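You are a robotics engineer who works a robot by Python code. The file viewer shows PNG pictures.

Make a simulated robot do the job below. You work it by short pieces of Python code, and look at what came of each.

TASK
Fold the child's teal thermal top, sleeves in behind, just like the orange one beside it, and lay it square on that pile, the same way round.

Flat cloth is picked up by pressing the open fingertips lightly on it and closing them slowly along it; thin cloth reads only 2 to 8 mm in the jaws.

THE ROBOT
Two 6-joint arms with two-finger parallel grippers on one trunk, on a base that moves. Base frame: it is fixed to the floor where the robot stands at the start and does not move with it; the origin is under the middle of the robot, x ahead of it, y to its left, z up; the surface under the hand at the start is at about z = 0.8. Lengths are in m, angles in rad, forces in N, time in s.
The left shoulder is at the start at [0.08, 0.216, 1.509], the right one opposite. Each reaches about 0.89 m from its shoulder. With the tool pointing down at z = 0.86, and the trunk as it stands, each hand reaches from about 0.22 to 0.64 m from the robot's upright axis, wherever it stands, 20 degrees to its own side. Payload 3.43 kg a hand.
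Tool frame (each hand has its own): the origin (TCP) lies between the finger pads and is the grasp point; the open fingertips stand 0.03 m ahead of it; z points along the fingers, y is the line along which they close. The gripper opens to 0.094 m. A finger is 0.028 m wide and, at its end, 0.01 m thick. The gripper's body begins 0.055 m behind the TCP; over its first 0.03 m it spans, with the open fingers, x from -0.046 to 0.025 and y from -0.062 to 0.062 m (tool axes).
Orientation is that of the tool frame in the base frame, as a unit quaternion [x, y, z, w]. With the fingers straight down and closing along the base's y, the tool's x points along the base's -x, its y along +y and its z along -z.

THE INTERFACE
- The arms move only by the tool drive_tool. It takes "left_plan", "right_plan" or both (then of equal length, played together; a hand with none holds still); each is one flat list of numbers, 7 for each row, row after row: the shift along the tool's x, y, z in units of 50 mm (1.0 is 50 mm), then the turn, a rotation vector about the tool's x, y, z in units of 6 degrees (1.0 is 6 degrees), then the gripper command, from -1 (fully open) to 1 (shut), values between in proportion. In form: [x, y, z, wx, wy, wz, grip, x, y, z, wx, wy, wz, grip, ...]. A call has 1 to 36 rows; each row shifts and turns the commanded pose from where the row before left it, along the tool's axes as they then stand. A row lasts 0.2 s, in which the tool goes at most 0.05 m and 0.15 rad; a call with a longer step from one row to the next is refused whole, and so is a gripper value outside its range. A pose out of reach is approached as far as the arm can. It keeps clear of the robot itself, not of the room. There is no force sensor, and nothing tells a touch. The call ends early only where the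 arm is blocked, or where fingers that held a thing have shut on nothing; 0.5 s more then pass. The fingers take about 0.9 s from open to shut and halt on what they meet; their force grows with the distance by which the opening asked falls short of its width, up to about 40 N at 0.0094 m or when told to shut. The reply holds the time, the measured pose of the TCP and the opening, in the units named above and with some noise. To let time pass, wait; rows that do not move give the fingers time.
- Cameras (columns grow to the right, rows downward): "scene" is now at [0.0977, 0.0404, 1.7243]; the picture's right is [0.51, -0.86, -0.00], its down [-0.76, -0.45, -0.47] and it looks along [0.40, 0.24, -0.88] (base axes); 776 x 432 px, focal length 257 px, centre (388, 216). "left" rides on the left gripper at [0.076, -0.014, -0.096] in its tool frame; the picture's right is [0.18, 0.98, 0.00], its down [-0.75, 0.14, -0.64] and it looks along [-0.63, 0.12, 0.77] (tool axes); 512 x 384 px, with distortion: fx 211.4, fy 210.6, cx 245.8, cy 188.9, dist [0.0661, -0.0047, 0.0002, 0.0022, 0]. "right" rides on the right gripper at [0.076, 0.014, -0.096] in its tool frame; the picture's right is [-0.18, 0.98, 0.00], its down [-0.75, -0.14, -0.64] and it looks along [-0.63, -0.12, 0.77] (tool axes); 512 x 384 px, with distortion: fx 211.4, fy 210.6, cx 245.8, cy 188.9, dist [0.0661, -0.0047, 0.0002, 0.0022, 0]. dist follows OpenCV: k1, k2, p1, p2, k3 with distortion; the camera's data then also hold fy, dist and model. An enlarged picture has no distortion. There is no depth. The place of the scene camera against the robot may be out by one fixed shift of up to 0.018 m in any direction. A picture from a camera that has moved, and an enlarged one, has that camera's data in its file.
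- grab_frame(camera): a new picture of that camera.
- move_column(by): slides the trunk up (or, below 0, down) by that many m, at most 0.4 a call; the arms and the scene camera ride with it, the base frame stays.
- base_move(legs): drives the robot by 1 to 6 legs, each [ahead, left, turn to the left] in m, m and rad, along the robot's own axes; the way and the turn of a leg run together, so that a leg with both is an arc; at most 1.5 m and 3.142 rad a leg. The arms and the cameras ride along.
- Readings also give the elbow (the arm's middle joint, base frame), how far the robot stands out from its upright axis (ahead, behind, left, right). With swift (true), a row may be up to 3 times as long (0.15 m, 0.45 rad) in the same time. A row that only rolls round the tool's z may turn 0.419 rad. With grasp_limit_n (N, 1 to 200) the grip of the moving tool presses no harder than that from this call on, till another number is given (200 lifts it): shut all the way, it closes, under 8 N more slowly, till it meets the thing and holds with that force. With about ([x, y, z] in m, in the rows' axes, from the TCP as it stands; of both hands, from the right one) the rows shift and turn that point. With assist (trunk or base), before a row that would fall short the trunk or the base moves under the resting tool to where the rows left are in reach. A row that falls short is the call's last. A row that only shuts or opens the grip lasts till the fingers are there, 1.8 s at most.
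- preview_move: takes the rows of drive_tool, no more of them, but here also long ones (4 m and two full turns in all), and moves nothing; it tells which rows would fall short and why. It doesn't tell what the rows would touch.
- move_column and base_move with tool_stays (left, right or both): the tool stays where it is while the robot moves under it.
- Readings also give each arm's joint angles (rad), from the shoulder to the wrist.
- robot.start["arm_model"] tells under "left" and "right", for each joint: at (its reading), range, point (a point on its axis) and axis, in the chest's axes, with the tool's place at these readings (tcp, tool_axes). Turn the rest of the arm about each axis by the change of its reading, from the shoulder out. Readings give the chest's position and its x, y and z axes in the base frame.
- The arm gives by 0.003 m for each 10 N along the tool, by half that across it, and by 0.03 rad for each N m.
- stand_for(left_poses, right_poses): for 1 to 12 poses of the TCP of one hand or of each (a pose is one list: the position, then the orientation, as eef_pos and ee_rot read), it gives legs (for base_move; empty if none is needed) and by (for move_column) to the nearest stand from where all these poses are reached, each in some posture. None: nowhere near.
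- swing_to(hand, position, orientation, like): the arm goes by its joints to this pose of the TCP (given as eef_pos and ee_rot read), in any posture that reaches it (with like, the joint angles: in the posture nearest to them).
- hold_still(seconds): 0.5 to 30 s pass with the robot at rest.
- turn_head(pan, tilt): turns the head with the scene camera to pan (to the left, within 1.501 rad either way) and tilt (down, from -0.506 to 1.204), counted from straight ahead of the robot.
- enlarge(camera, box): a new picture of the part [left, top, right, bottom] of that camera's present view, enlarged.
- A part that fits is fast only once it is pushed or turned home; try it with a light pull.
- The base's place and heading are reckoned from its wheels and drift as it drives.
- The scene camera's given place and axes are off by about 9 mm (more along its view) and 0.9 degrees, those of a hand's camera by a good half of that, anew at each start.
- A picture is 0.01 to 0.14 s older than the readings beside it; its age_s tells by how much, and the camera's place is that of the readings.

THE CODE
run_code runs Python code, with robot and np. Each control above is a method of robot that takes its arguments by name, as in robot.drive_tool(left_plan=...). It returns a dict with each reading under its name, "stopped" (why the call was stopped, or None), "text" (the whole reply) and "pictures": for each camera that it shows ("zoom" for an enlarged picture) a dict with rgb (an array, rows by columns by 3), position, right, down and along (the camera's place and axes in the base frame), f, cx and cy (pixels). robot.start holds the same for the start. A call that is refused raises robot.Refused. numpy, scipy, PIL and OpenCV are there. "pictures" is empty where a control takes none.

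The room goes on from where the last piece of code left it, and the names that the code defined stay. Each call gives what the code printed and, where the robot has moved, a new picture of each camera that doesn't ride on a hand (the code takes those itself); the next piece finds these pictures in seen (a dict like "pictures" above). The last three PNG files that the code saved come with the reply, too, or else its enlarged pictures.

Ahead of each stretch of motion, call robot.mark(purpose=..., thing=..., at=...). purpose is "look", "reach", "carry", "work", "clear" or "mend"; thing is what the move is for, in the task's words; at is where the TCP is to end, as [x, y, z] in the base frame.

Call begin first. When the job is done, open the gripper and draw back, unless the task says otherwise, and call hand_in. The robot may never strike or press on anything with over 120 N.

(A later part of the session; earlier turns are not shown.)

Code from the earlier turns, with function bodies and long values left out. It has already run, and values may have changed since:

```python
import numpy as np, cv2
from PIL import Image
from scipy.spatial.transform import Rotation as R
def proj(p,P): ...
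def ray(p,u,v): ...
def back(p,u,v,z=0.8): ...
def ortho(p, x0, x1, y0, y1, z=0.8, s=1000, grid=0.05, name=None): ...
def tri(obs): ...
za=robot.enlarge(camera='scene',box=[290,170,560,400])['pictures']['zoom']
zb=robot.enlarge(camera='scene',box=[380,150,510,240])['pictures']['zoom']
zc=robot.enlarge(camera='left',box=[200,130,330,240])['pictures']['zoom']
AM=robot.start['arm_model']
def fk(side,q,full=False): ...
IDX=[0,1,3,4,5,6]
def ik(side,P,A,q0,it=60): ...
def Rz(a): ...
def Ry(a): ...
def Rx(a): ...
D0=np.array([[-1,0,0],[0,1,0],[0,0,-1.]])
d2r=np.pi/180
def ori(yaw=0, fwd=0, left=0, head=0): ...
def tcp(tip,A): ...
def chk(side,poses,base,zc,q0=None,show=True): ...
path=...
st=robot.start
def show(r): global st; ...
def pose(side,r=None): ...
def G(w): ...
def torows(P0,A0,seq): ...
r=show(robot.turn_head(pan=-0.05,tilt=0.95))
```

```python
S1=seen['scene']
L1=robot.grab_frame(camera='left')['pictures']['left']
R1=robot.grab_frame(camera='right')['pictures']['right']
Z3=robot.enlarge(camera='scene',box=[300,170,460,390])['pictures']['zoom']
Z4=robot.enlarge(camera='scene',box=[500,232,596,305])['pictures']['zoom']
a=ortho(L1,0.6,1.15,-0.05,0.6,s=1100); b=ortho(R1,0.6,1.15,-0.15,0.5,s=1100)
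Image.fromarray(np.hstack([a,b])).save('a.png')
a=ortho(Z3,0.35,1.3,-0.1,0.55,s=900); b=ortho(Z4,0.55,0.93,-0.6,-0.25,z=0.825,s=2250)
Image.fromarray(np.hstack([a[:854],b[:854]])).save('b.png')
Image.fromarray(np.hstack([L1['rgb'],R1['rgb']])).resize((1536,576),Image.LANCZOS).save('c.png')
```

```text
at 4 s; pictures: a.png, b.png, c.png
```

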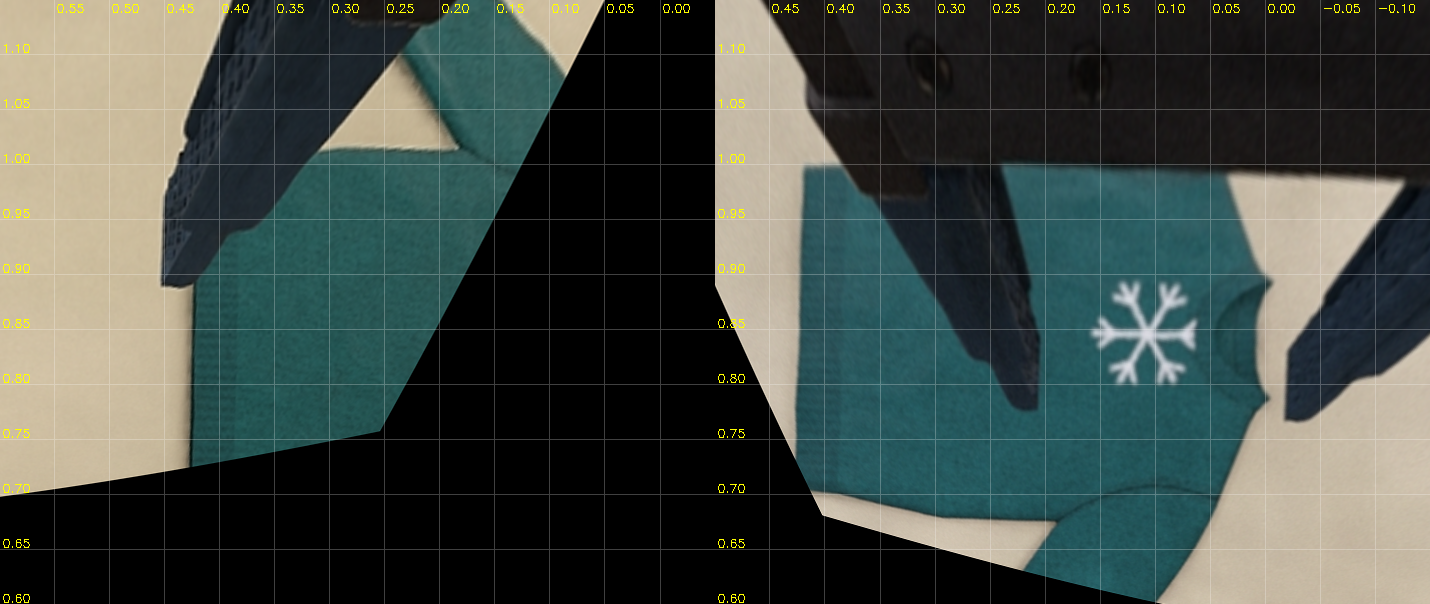

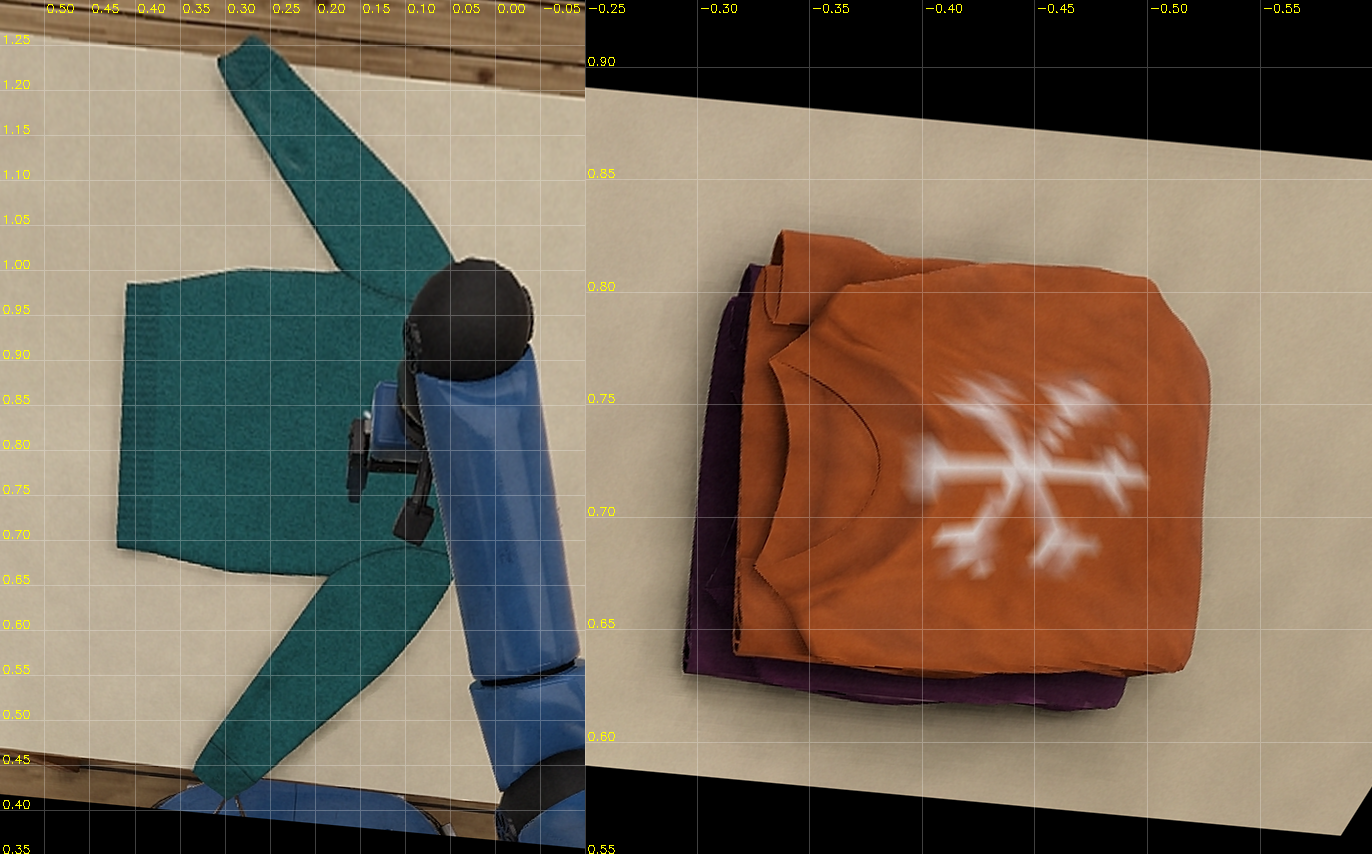

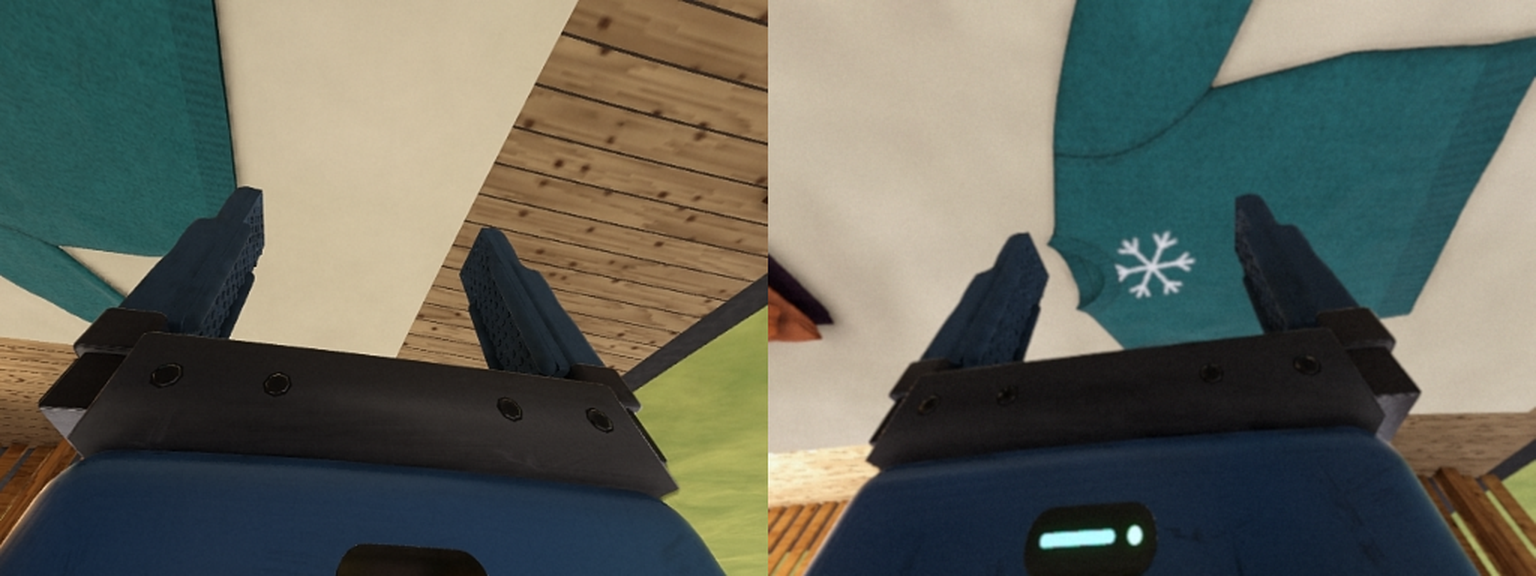

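```python
from scipy.interpolate import PchipInterpolator
from scipy.spatial.transform import RotationSpline, Slerp
def spline(wps,n,ease=True,ts=None):
    # wps: list of (P,A,g); returns n poses after the first
    P=np.array([w[0] for w in wps]); Rs=R.from_matrix([w[1] for w in wps]); g=np.array([w[2] for w in wps],float)
    if ts is None:
        d=np.maximum(np.linalg.norm(np.diff(P,axis=0),axis=1),np.array([(Rs[i].inv()*Rs[i+1]).magnitude() for i in range(len(wps)-1)])/3)
        ts=np.r_[0,np.cumsum(np.maximum(d,1e-4))]
    ts=np.array(ts,float); ts/=ts[-1]
    if ease:
        v=np.minimum(1,np.minimum((np.arange(n)+1)/2.5,(n-np.arange(n))/3.0)); s=np.cumsum(v)/v.sum()
    else: s=(np.arange(n)+1)/n
    s=np.clip(s,0,1)
    Pi=PchipInterpolator(ts,P)(s); Ai=Slerp(ts,Rs)(s).as_matrix(); gi=np.interp(s,ts,g)
    return [(Pi[i],Ai[i],float(gi[i])) for i in range(n)]
def basenow():
    c=np.array(st['chest position']); ax=np.array(st['chest axes'])
    return (c[0],c[1],np.arctan2(ax[0][1],ax[0][0])),c[2]
def audit(side,seq):
    b,zc=basenow()
    o=chk(side,[(P,A) for P,A,g in seq],b,zc,q0=st[side+'_joint angles'],show=False)
    q=np.array([x[0] for x in o]); 
    print(side,'max ik err %.4f'%max(x[1] for x in o),'min elbow z %.3f'%min(x[2][2] for x in o),'max dq %.2f'%(np.abs(np.diff(np.vstack([st[side+'_joint angles'],q]),axis=0)).max()),'q end',q[-1][IDX].round(2),'min tip z %.3f'%min((P+0.03*A[:,2])[2] for P,A,g in seq))
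    return o
CMD={}
def plans(seqs,start=None):
    kw={}
    for s,seq in seqs.items():
        P0,A0=(start or {}).get(s) or pose(s)
        pl=torows(P0,A0,seq); a=np.array(pl).reshape(-1,7)
        print(s,'rows',len(a),'max step %.2f'%np.linalg.norm(a[:,:3],axis=1).max(),'max turn %.3f'%(np.linalg.norm(a[:,3:6],axis=1).max()*6*d2r))
        kw[s+'_plan']=pl
    return kw
def prev(seqs,start=None):
    for s,seq in seqs.items(): audit(s,seq)
    t=robot.preview_move(**plans(seqs,start))['text']; print(t); return t
def go(seqs,start=None,**k):
    r=show(robot.drive_tool(**plans(seqs,start),**k))
    for s,seq in seqs.items():
        CMD[s]=seq[-1]; P,A=pose(s)
        print(s,'off mm',((P-seq[-1][0])*1000).round(1),'deg',(R.from_matrix(A@seq[-1][1].T).as_rotvec()/d2r).round(1))
    return r
AL=ori(-90,0,0,-2); AR=ori(90,0,0,-2); W=0.064
PL=np.array([0.939,0.405,0.80]); PR=np.array([0.929,0.038,0.80])
up=np.array([0,0,0.065+0.2])
seqs={'left':spline([(*pose('left'),-1),(tcp(PL+up,AL),AL,G(W))],14),'right':spline([(*pose('right'),-1),(tcp(PR+up,AR),AR,G(W))],14)}
t=prev(seqs)
if 'every row is in reach' in t:
    go(seqs)
    show(robot.move_column(by=-0.2))
    L2=robot.grab_frame(camera='left')['pictures']['left']; R2=robot.grab_frame(camera='right')['pictures']['right']
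    Image.fromarray(np.hstack([L2['rgb'],R2['rgb']])).resize((1792,672),Image.LANCZOS).save('c.png')
    a=ortho(L2,0.78,1.08,0.25,0.55,z=0.805,s=2200); b=ortho(R2,0.78,1.08,-0.1,0.2,z=0.805,s=2200)
    Image.fromarray(np.hstack([a,b])).save('a.png')
```

```text
left max ik err 0.0001 min elbow z 1.186 max dq 0.11 q end [-0.03  0.81  0.92 -0.   -1.73 -1.54] min tip z 1.049
right max ik err 0.0000 min elbow z 1.155 max dq 0.16 q end [-0.08  0.84  0.86  0.   -1.7  -1.5 ] min tip z 0.984
left rows 14 max step 0.37 max turn 0.128
right rows 14 max step 0.44 max turn 0.129
every row is in reach
left rows 14 max step 0.37 max turn 0.128
right rows 14 max step 0.44 max turn 0.129
stopped None; clock 8.7; left_eef_pos [0.9389, 0.405, 1.0947]; left_width 0.0638; right_eef_pos [0.9281, 0.0377, 1.0954]; right_width 0.0631; robot x, y, heading [0.2433, 0.2301, -0.038]; chest position [0.2447, 0.2336, 1.5084]; left_elbow [0.62, 0.426, 1.285]; right_elbow [0.608, 0.026, 1.293]; 
left off mm [-0.1  0.  -0.3] deg [0.2 0.1 0.1]
right off mm [-0.9 -0.3  0.4] deg [-0.2  0.  -0.1]
stopped None; clock 11.6; left_eef_pos [0.9381, 0.4047, 0.8956]; left_width 0.0638; right_eef_pos [0.9279, 0.0382, 0.8968]; right_width 0.0631; robot x, y, heading [0.2433, 0.2301, -0.038]; chest position [0.2442, 0.2337, 1.3088]; left_elbow [0.62, 0.426, 1.0851]; right_elbow [0.608, 0.026, 1.093];
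at 12 s; pictures: scene, c.png, a.png
```

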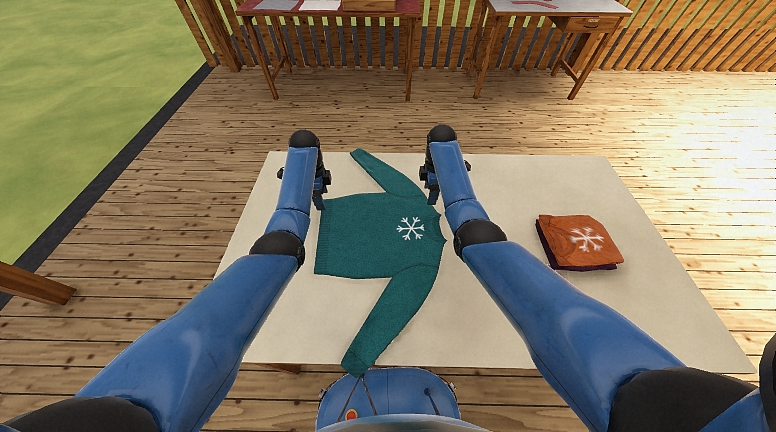

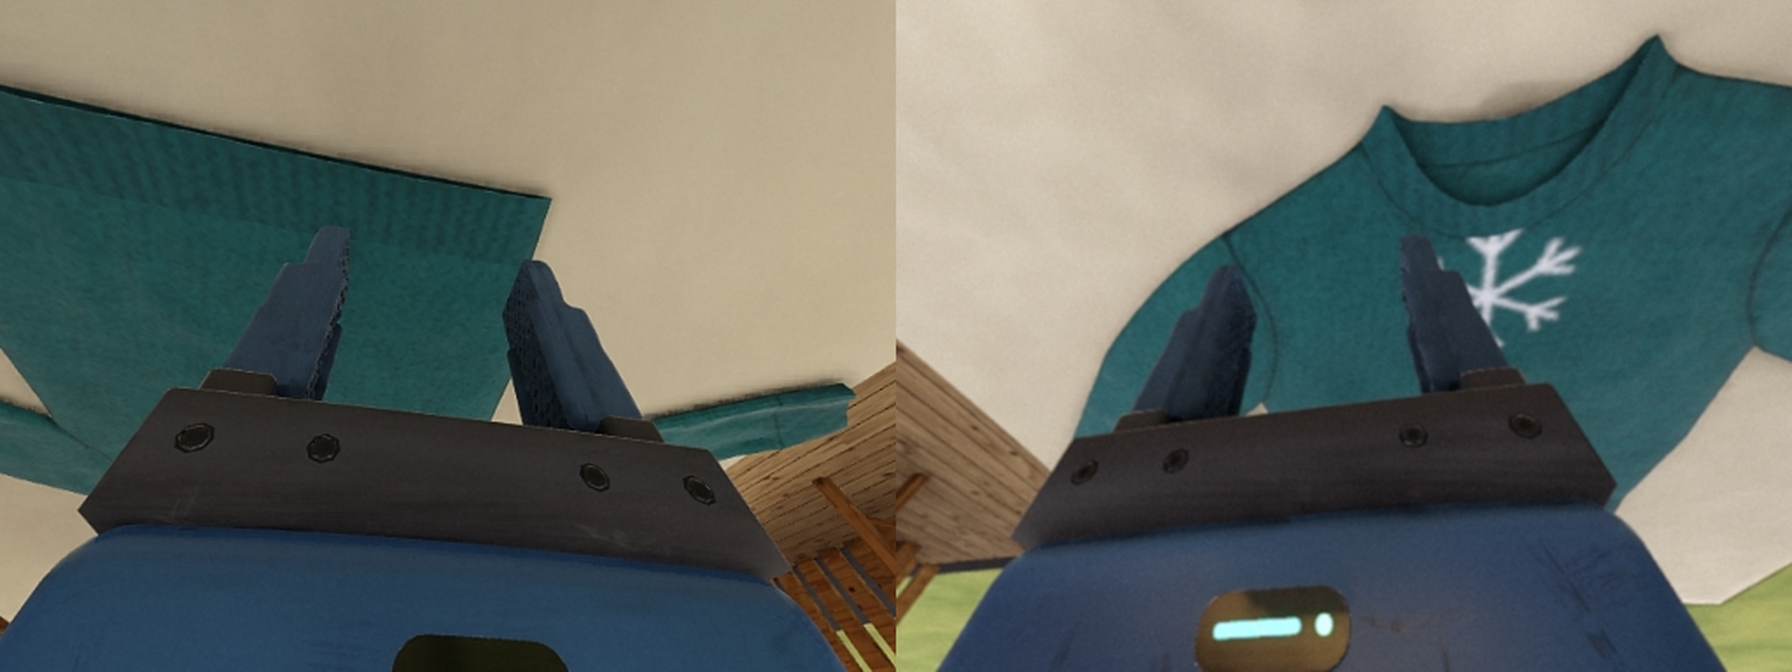

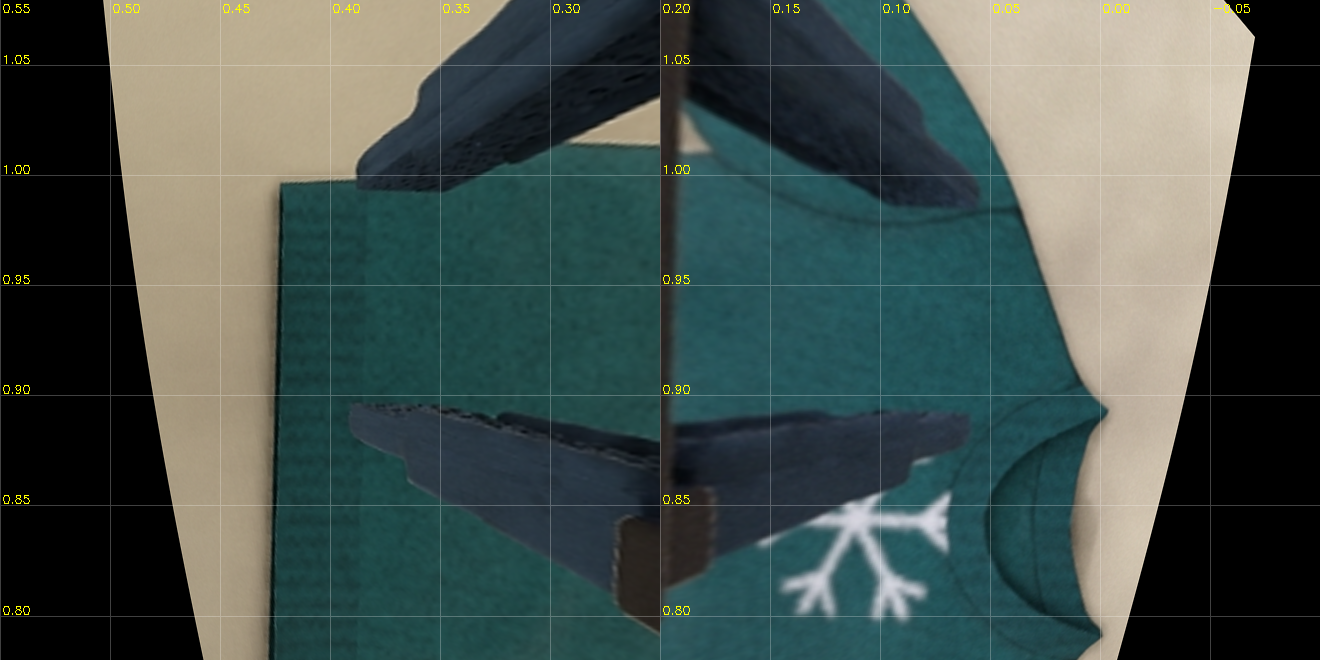

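```python
print('hem corner',tri([(L2,551/1.75,198/1.75),(R1,(1409-768)/1.5,313/1.5)]))
print('flake',tri([(R2,(1488-896)/1.75,297/1.75),(R1,(1154-768)/1.5,264/1.5)]))
print('collar far',tri([(R2,(1384-896)/1.75,105/1.75),(R1,(1078-768)/1.5,310/1.5)]))
print('collar near',tri([(R2,(1659-896)/1.75,34/1.75),(R1,(1047-768)/1.5,243/1.5)]))
print('armpit near',tri([(R2,(1753-896)/1.75,346/1.75),(R1,(1212-768)/1.5,88/1.5)]))
print('armpit far',tri([(R2,(1264-896)/1.75,402/1.75),(L2,48/1.75,414/1.75),(L1,58/1.5,246/1.5)]))
def tipsview(p,side,w):
    P,A=pose(side)
    pts=[P+A@np.array([x,y,0.03]) for x in (0.011,-0.011) for y in (w/2,-w/2)]
    return proj(p,np.array(pts))[:,:2]
print(tipsview(L2,'left',0.0638)*1.75); print(tipsview(R2,'right',0.0631)*1.75+[896,0])
zl=robot.enlarge(camera='left',box=[150,70,350,220])['pictures']['zoom']
Image.fromarray(zl['rgb']).resize((1024,768),Image.LANCZOS).save('zl.png')
```

```text
hem corner (array([0.999 , 0.4203, 0.797 ]), array([0.0002, 0.0002]))
flake (array([0.8414, 0.1112, 0.8021]), array([0.0017, 0.0017]))
collar far (array([ 0.8927, -0.004 ,  0.8029]), array([0.0005, 0.0005]))
collar near (array([ 0.7859, -0.0018,  0.8   ]), array([0.002, 0.002]))
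armpit near (array([0.6768, 0.1906, 0.8007]), array([0.0014, 0.0014]))
armpit far (array([0.9185, 0.2589, 0.8632]), array([0.1355, 0.1479, 0.0352]))
[[516.82546434 266.63241715]
 [350.41614712 237.99882252]
 [499.20190811 311.2349551 ]
 [347.78835918 287.56238747]]
[[1405.54481695  239.0948126 ]
 [1241.83155785  266.51333354]
 [1407.83703035  288.33161735]
 [1258.74696605  310.86000177]]
at 12 s; pictures: zl.png
```

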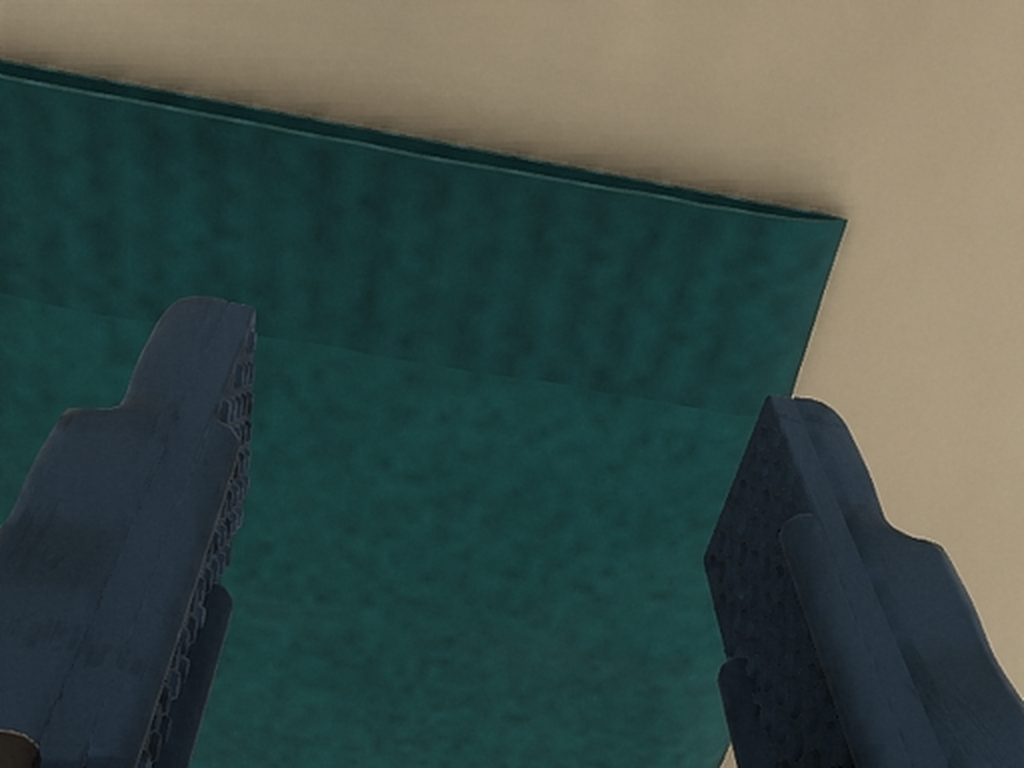

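```python
PL=np.array([0.938,0.403,0.798]); PR=np.array([0.929,0.040,0.798])
robot.mark(purpose='reach',thing='teal thermal top, hem and shoulder on the fold line',at=list(tcp(PL,AL)))
seqs={'left':spline([(*pose('left'),G(W)),(tcp(PL,AL),AL,G(W))],6),'right':spline([(*pose('right'),G(W)),(tcp(PR,AR),AR,G(W))],6)}
go(seqs)
def hands(name='c.png',box=None,scale=1.75):
    global Lp,Rp
    if box is None:
        Lp=robot.grab_frame(camera='left')['pictures']['left']; Rp=robot.grab_frame(camera='right')['pictures']['right']
    else:
        Lp=robot.enlarge(camera='left',box=box)['pictures']['zoom']; Rp=robot.enlarge(camera='right',box=box)['pictures']['zoom']
    Image.fromarray(np.hstack([Lp['rgb'],Rp['rgb']])).resize((int(1024*scale),int(384*scale)),Image.LANCZOS).save(name)
hands('c.png',box=[130,70,370,250])
```

```text
left rows 6 max step 0.32 max turn 0.001
right rows 6 max step 0.33 max turn 0.001
stopped None; clock 13.0; left_eef_pos [0.938, 0.4034, 0.8328]; left_width 0.0638; right_eef_pos [0.9287, 0.0394, 0.8319]; right_width 0.0631; robot x, y, heading [0.2432, 0.2301, -0.038]; chest position [0.2414, 0.2337, 1.3091]; left_elbow [0.624, 0.426, 1.092]; right_elbow [0.62, 0.027, 1.11]; 
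left off mm [0.  0.4 4.8] deg [-0.3 -0.4  0.1]
right off mm [-0.3 -0.6  3.9] deg [-0.  -0.2 -0.1]
at 13 s; pictures: scene, c.png
```

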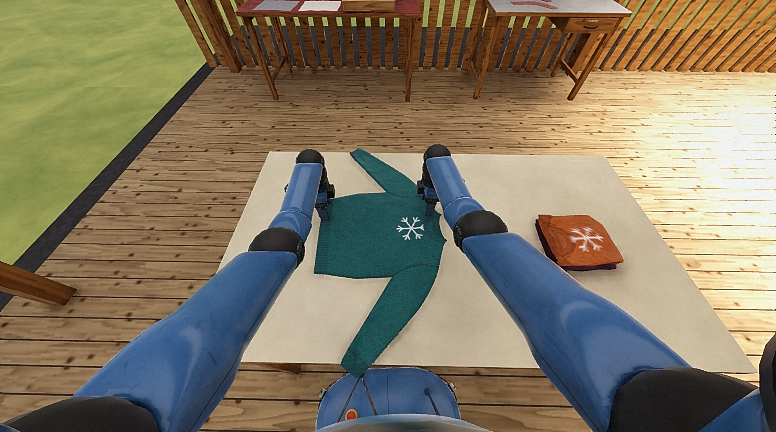

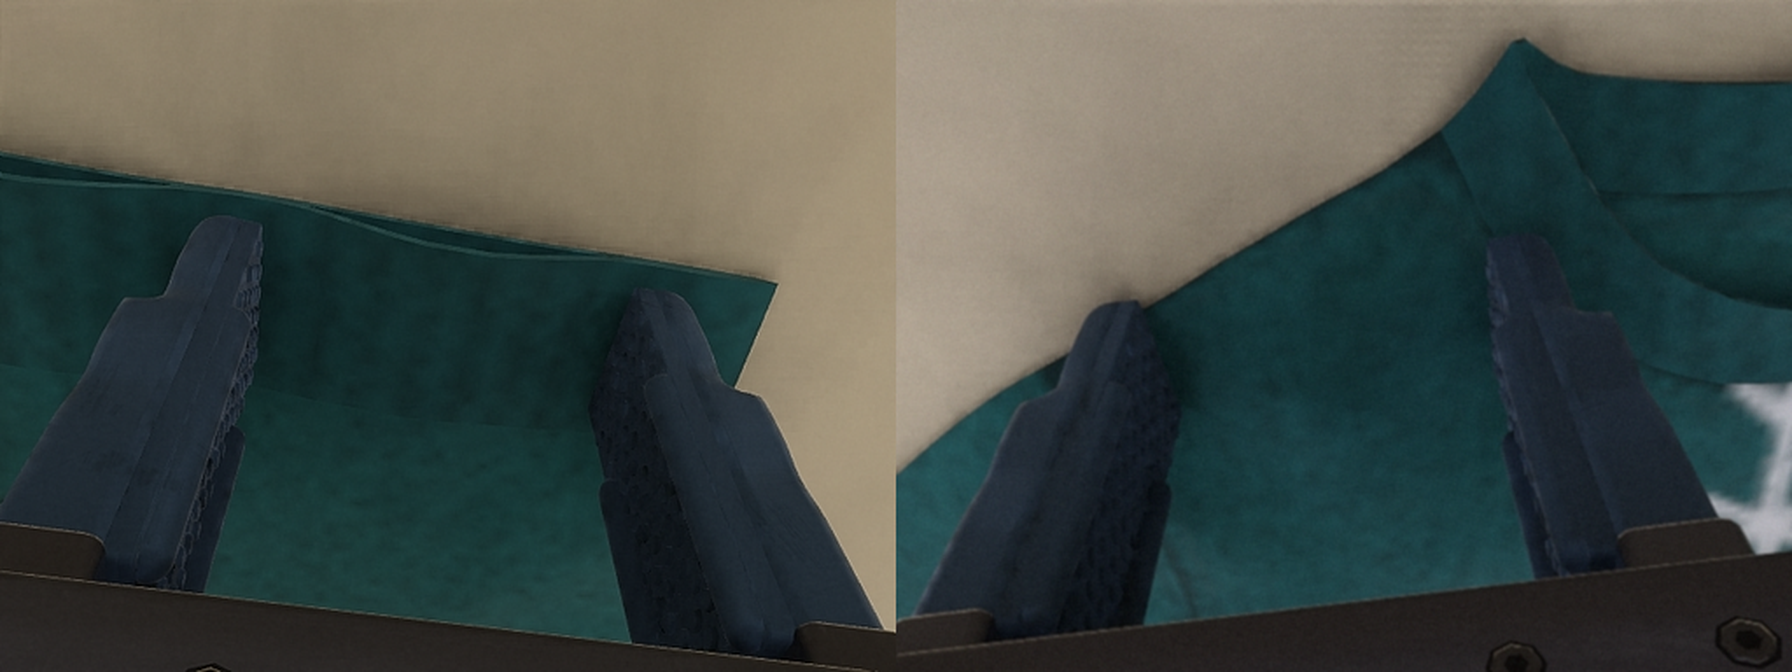

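```python
robot.mark(purpose='work',thing='pinch the teal thermal top on the fold line',at=list(tcp(PL,AL)))
def gripplan(ws): 
    return [float(x) for w in ws for x in (0,0,0,0,0,0,G(w))]
ws=[0.056,0.048,0.040,0.032,0.024,0.016,0.008,0,0]
r=show(robot.drive_tool(left_plan=gripplan(ws),right_plan=gripplan(ws)))
hands('c.png',box=[130,70,370,250])
Z=robot.enlarge(camera='scene',box=[290,140,480,300])['pictures']['zoom']
Image.fromarray(Z['rgb']).resize((1552,864),Image.LANCZOS).save('z.png')
```

```text
stopped None; clock 21.8; left_eef_pos [0.9383, 0.4024, 0.8328]; left_width 0.0048; right_eef_pos [0.9291, 0.0402, 0.8319]; right_width 0.0064; robot x, y, heading [0.2433, 0.2301, -0.038]; chest position [0.2418, 0.2337, 1.3088]; left_elbow [0.624, 0.425, 1.09]; right_elbow [0.62, 0.027, 1.109];
at 22 s; pictures: scene, c.png, z.png
```

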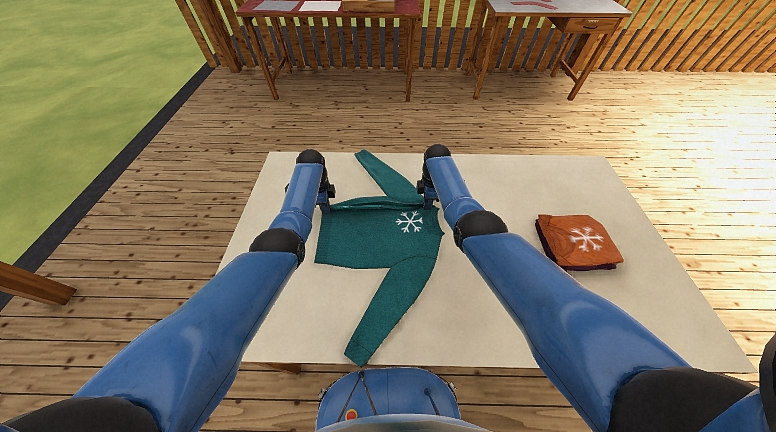

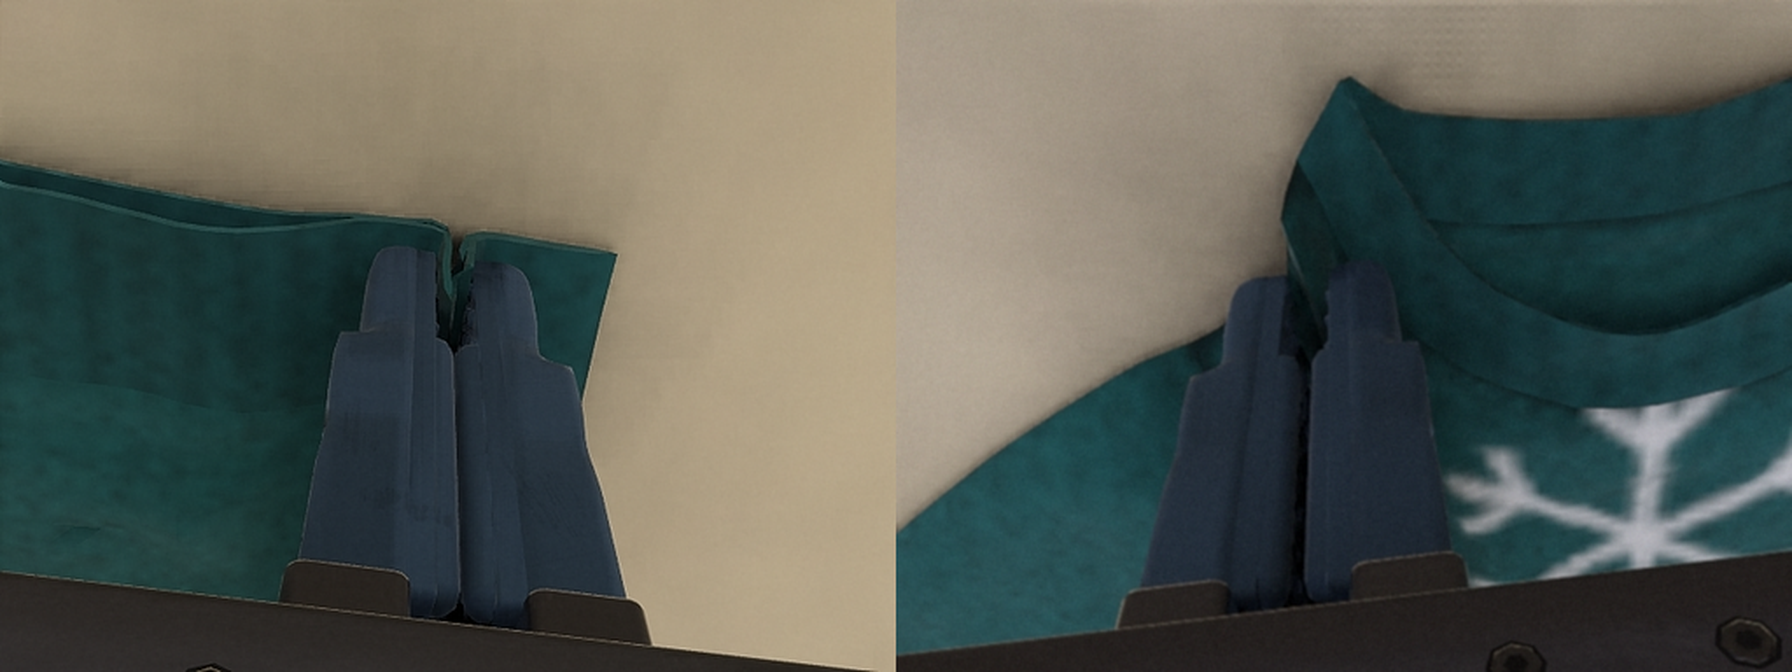

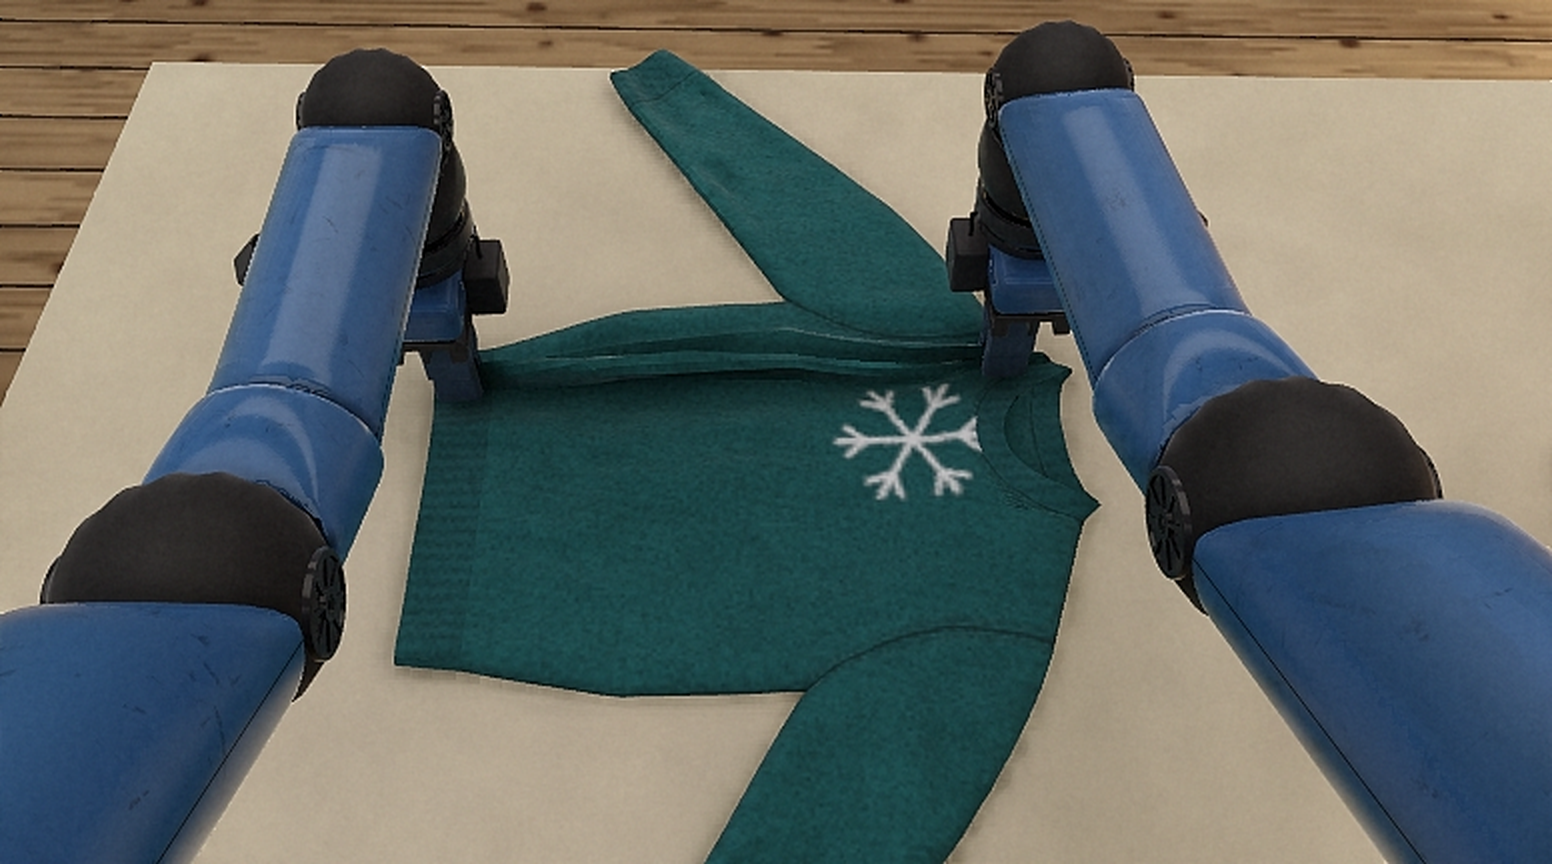

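```python
def pair(wps,n,ts=None,ease=True):
    # wps: (dx along -2deg heading from the pinch, tip z, lean, grip)
    out={}
    ex=Rz(-2*d2r)@np.array([1,0,0.])
    for s,P0,yw in (('left',PL,-90),('right',PR,90)):
        l=[(*pose(s),wps[0][3])]
        for dx,z,f,g in wps:
            A=ori(yw,f,0,-2); T=P0+ex*dx; T[2]=z
            l.append((tcp(T,A),A,g))
        out[s]=spline(l,n,ease,ts)
    return out
seqs=pair([(0,0.86,3,1),(0,0.97,18,1),(0.01,1.11,36,1),(0.07,1.26,54,1),(0.165,1.345,66,1)],26)
t=prev(seqs)
if 'every row is in reach' in t:
    robot.mark(purpose='work',thing='turn the teal thermal top face down, first side folded behind',at=list(seqs['left'][-1][0]))
    go(seqs)
    hands('c.png')
```

```text
left max ik err 0.0000 min elbow z 1.047 max dq 0.14 q end [-0.03  1.17  1.37 -0.04 -1.38 -1.55] min tip z 0.812
right max ik err 0.0001 min elbow z 1.052 max dq 0.14 q end [-0.09  1.18  1.32 -0.08 -1.36 -1.52] min tip z 0.811
left rows 26 max step 0.50 max turn 0.057
right rows 26 max step 0.50 max turn 0.057
every row is in reach
left rows 26 max step 0.50 max turn 0.057
right rows 26 max step 0.50 max turn 0.057
stopped None; clock 27.5; left_eef_pos [1.0803, 0.4008, 1.3502]; left_width 0.0045; right_eef_pos [1.067, 0.0373, 1.3521]; right_width 0.0057; robot x, y, heading [0.2433, 0.2301, -0.038]; chest position [0.2449, 0.2338, 1.3087]; left_elbow [0.68, 0.422, 1.199]; right_elbow [0.663, 0.032, 1.202]; 
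left off mm [ 4.8  2.6 -7. ] deg [-0.3  0.6  0.1]
right off mm [ 0.5  2.1 -5.1] deg [-0.1  0.2  0.3]
at 29 s; pictures: scene, c.png
```

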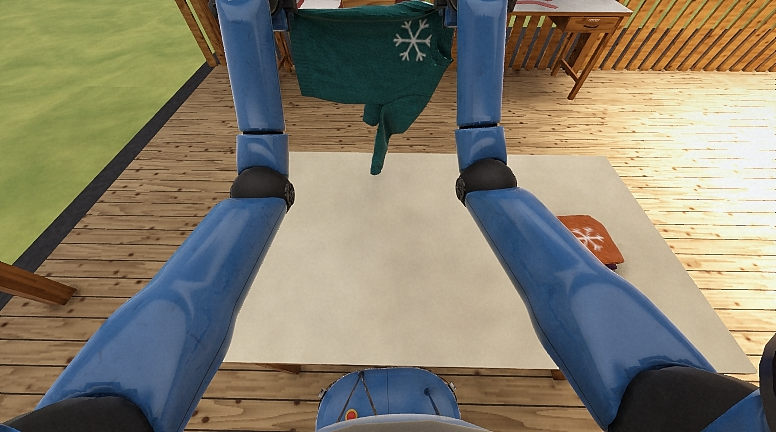

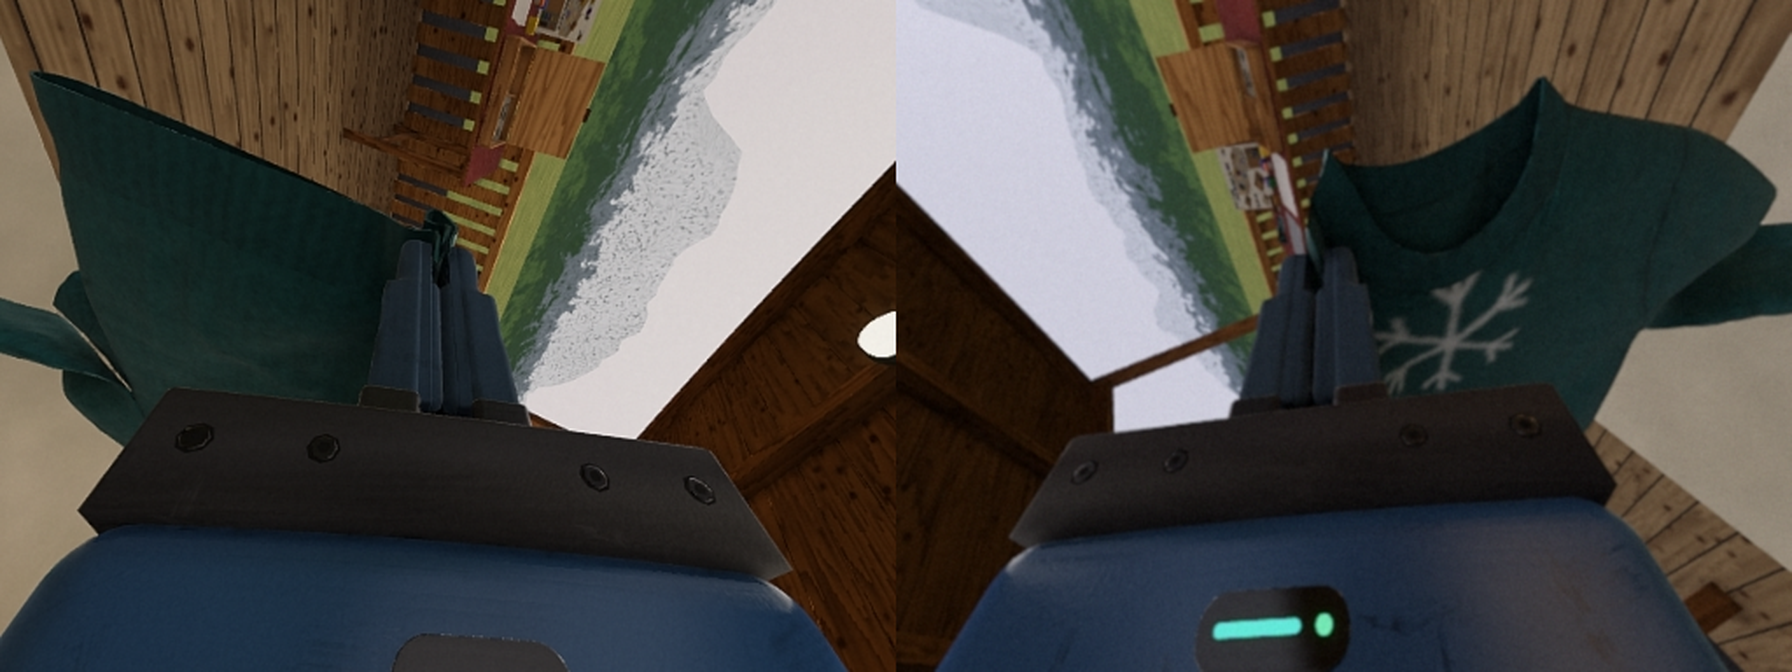

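```python
Z=robot.enlarge(camera='scene',box=[270,0,480,190])['pictures']['zoom']
Image.fromarray(Z['rgb']).resize((1552,864),Image.LANCZOS).save('z.png')
S=robot.grab_frame(camera='scene')['pictures']['scene']
for nm,(u,v) in {'cuff':(376,174),'cuff2':(371,124),'hemcorner':(301,95)}.items():
    d=ray(S,u,v); t=(1.09-S['position'][0])/d[0]; print(nm,(S['position']+t*d).round(3))
hands('c.png')
```

```text
cuff [1.09  0.204 0.807]
cuff2 [1.09  0.212 1.034]
hemcorner [1.09  0.405 1.141]
at 32 s; pictures: z.png, c.png
```

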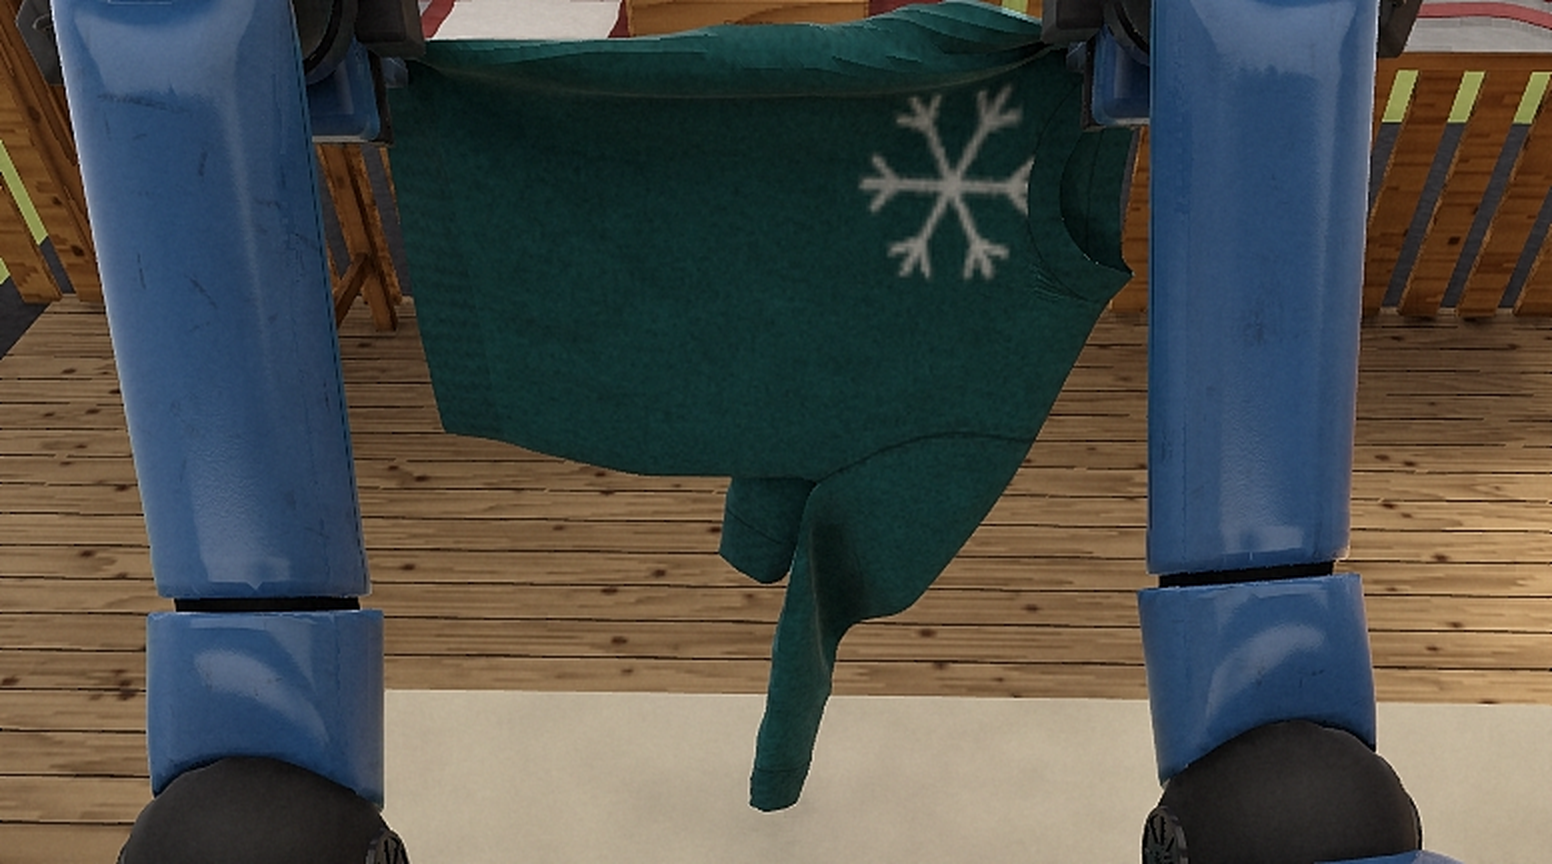

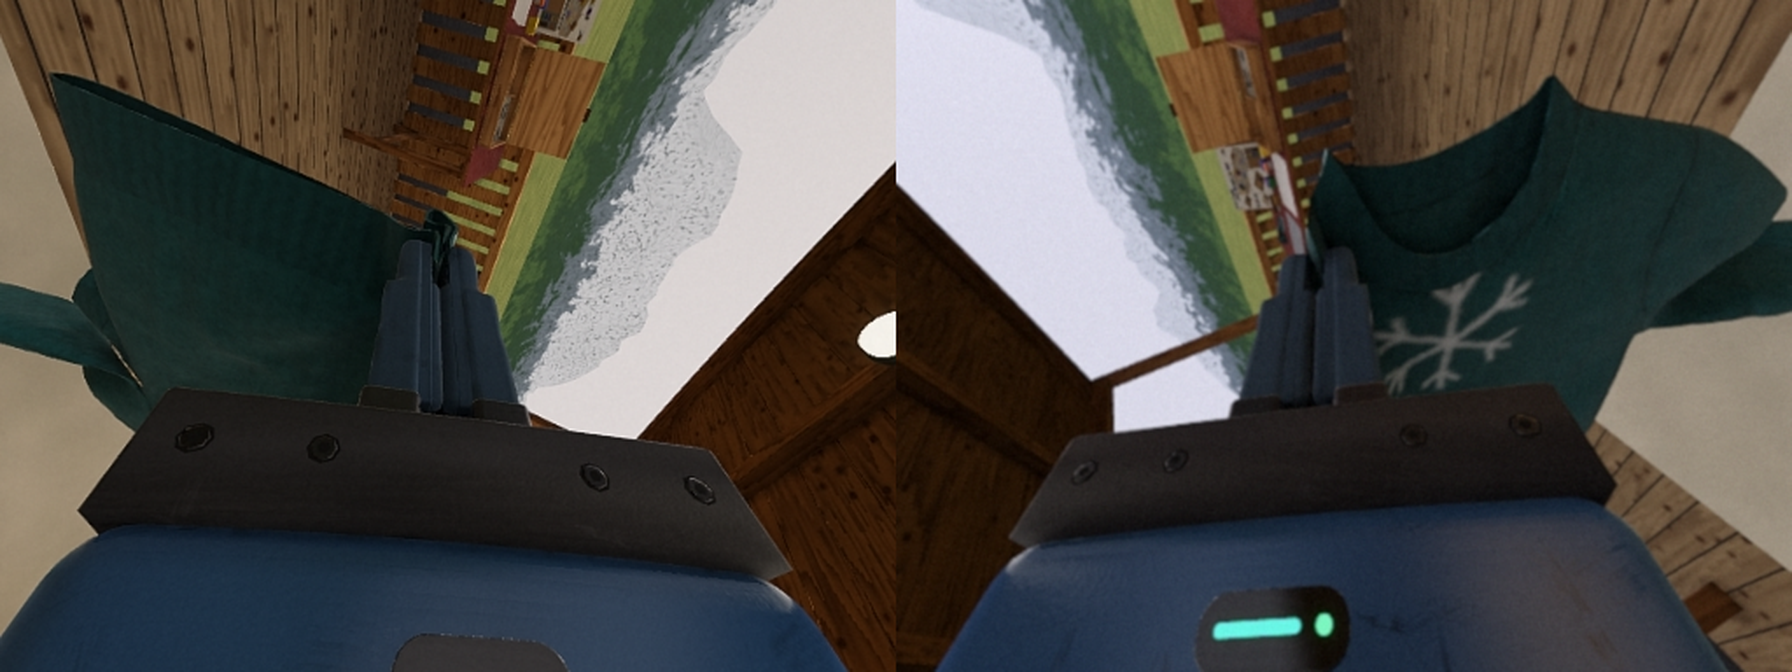

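```python
seqs=pair([(0.08,1.29,62,1),(-0.05,1.15,54,1),(-0.19,0.99,50,1),(-0.30,0.87,50,1),(-0.372,0.819,50,1)],30)
t=prev(seqs)
if 'every row is in reach' in t:
    robot.mark(purpose='work',thing='lay the teal thermal top face down, first side folded behind',at=list(seqs['left'][-1][0]))
    go(seqs)
    hands('c.png')
    Z=robot.enlarge(camera='scene',box=[270,150,500,370])['pictures']['zoom']
    ortho(Z,0.42,1.2,-0.15,0.55,z=0.805,s=1200,name='o.png')
```

```text
left max ik err 0.0001 min elbow z 0.945 max dq 0.13 q end [-0.38 -0.87  2.31 -0.48 -0.67 -0.93] min tip z 0.819
right max ik err 0.0001 min elbow z 0.945 max dq 0.16 q end [-0.66 -0.81  2.3  -0.67 -0.85 -0.63] min tip z 0.819
left rows 30 max step 0.54 max turn 0.020
right rows 30 max step 0.54 max turn 0.020
every row is in reach
left rows 30 max step 0.54 max turn 0.020
right rows 30 max step 0.54 max turn 0.020
stopped None; clock 38.3; left_eef_pos [0.5441, 0.4183, 0.8371]; left_width 0.0043; right_eef_pos [0.536, 0.0545, 0.8365]; right_width 0.0057; robot x, y, heading [0.2433, 0.2301, -0.038]; chest position [0.2442, 0.2338, 1.3087]; left_elbow [0.099, 0.541, 1.046]; right_elbow [0.127, -0.125, 1.03]; 
left off mm [ 0.8  1.5 -1.2] deg [ 0.2 -0.2 -0.3]
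right off mm [ 1.7  0.7 -1.8] deg [-0.4 -0.1 -0.4]
at 38 s; pictures: scene, c.png, o.png
```

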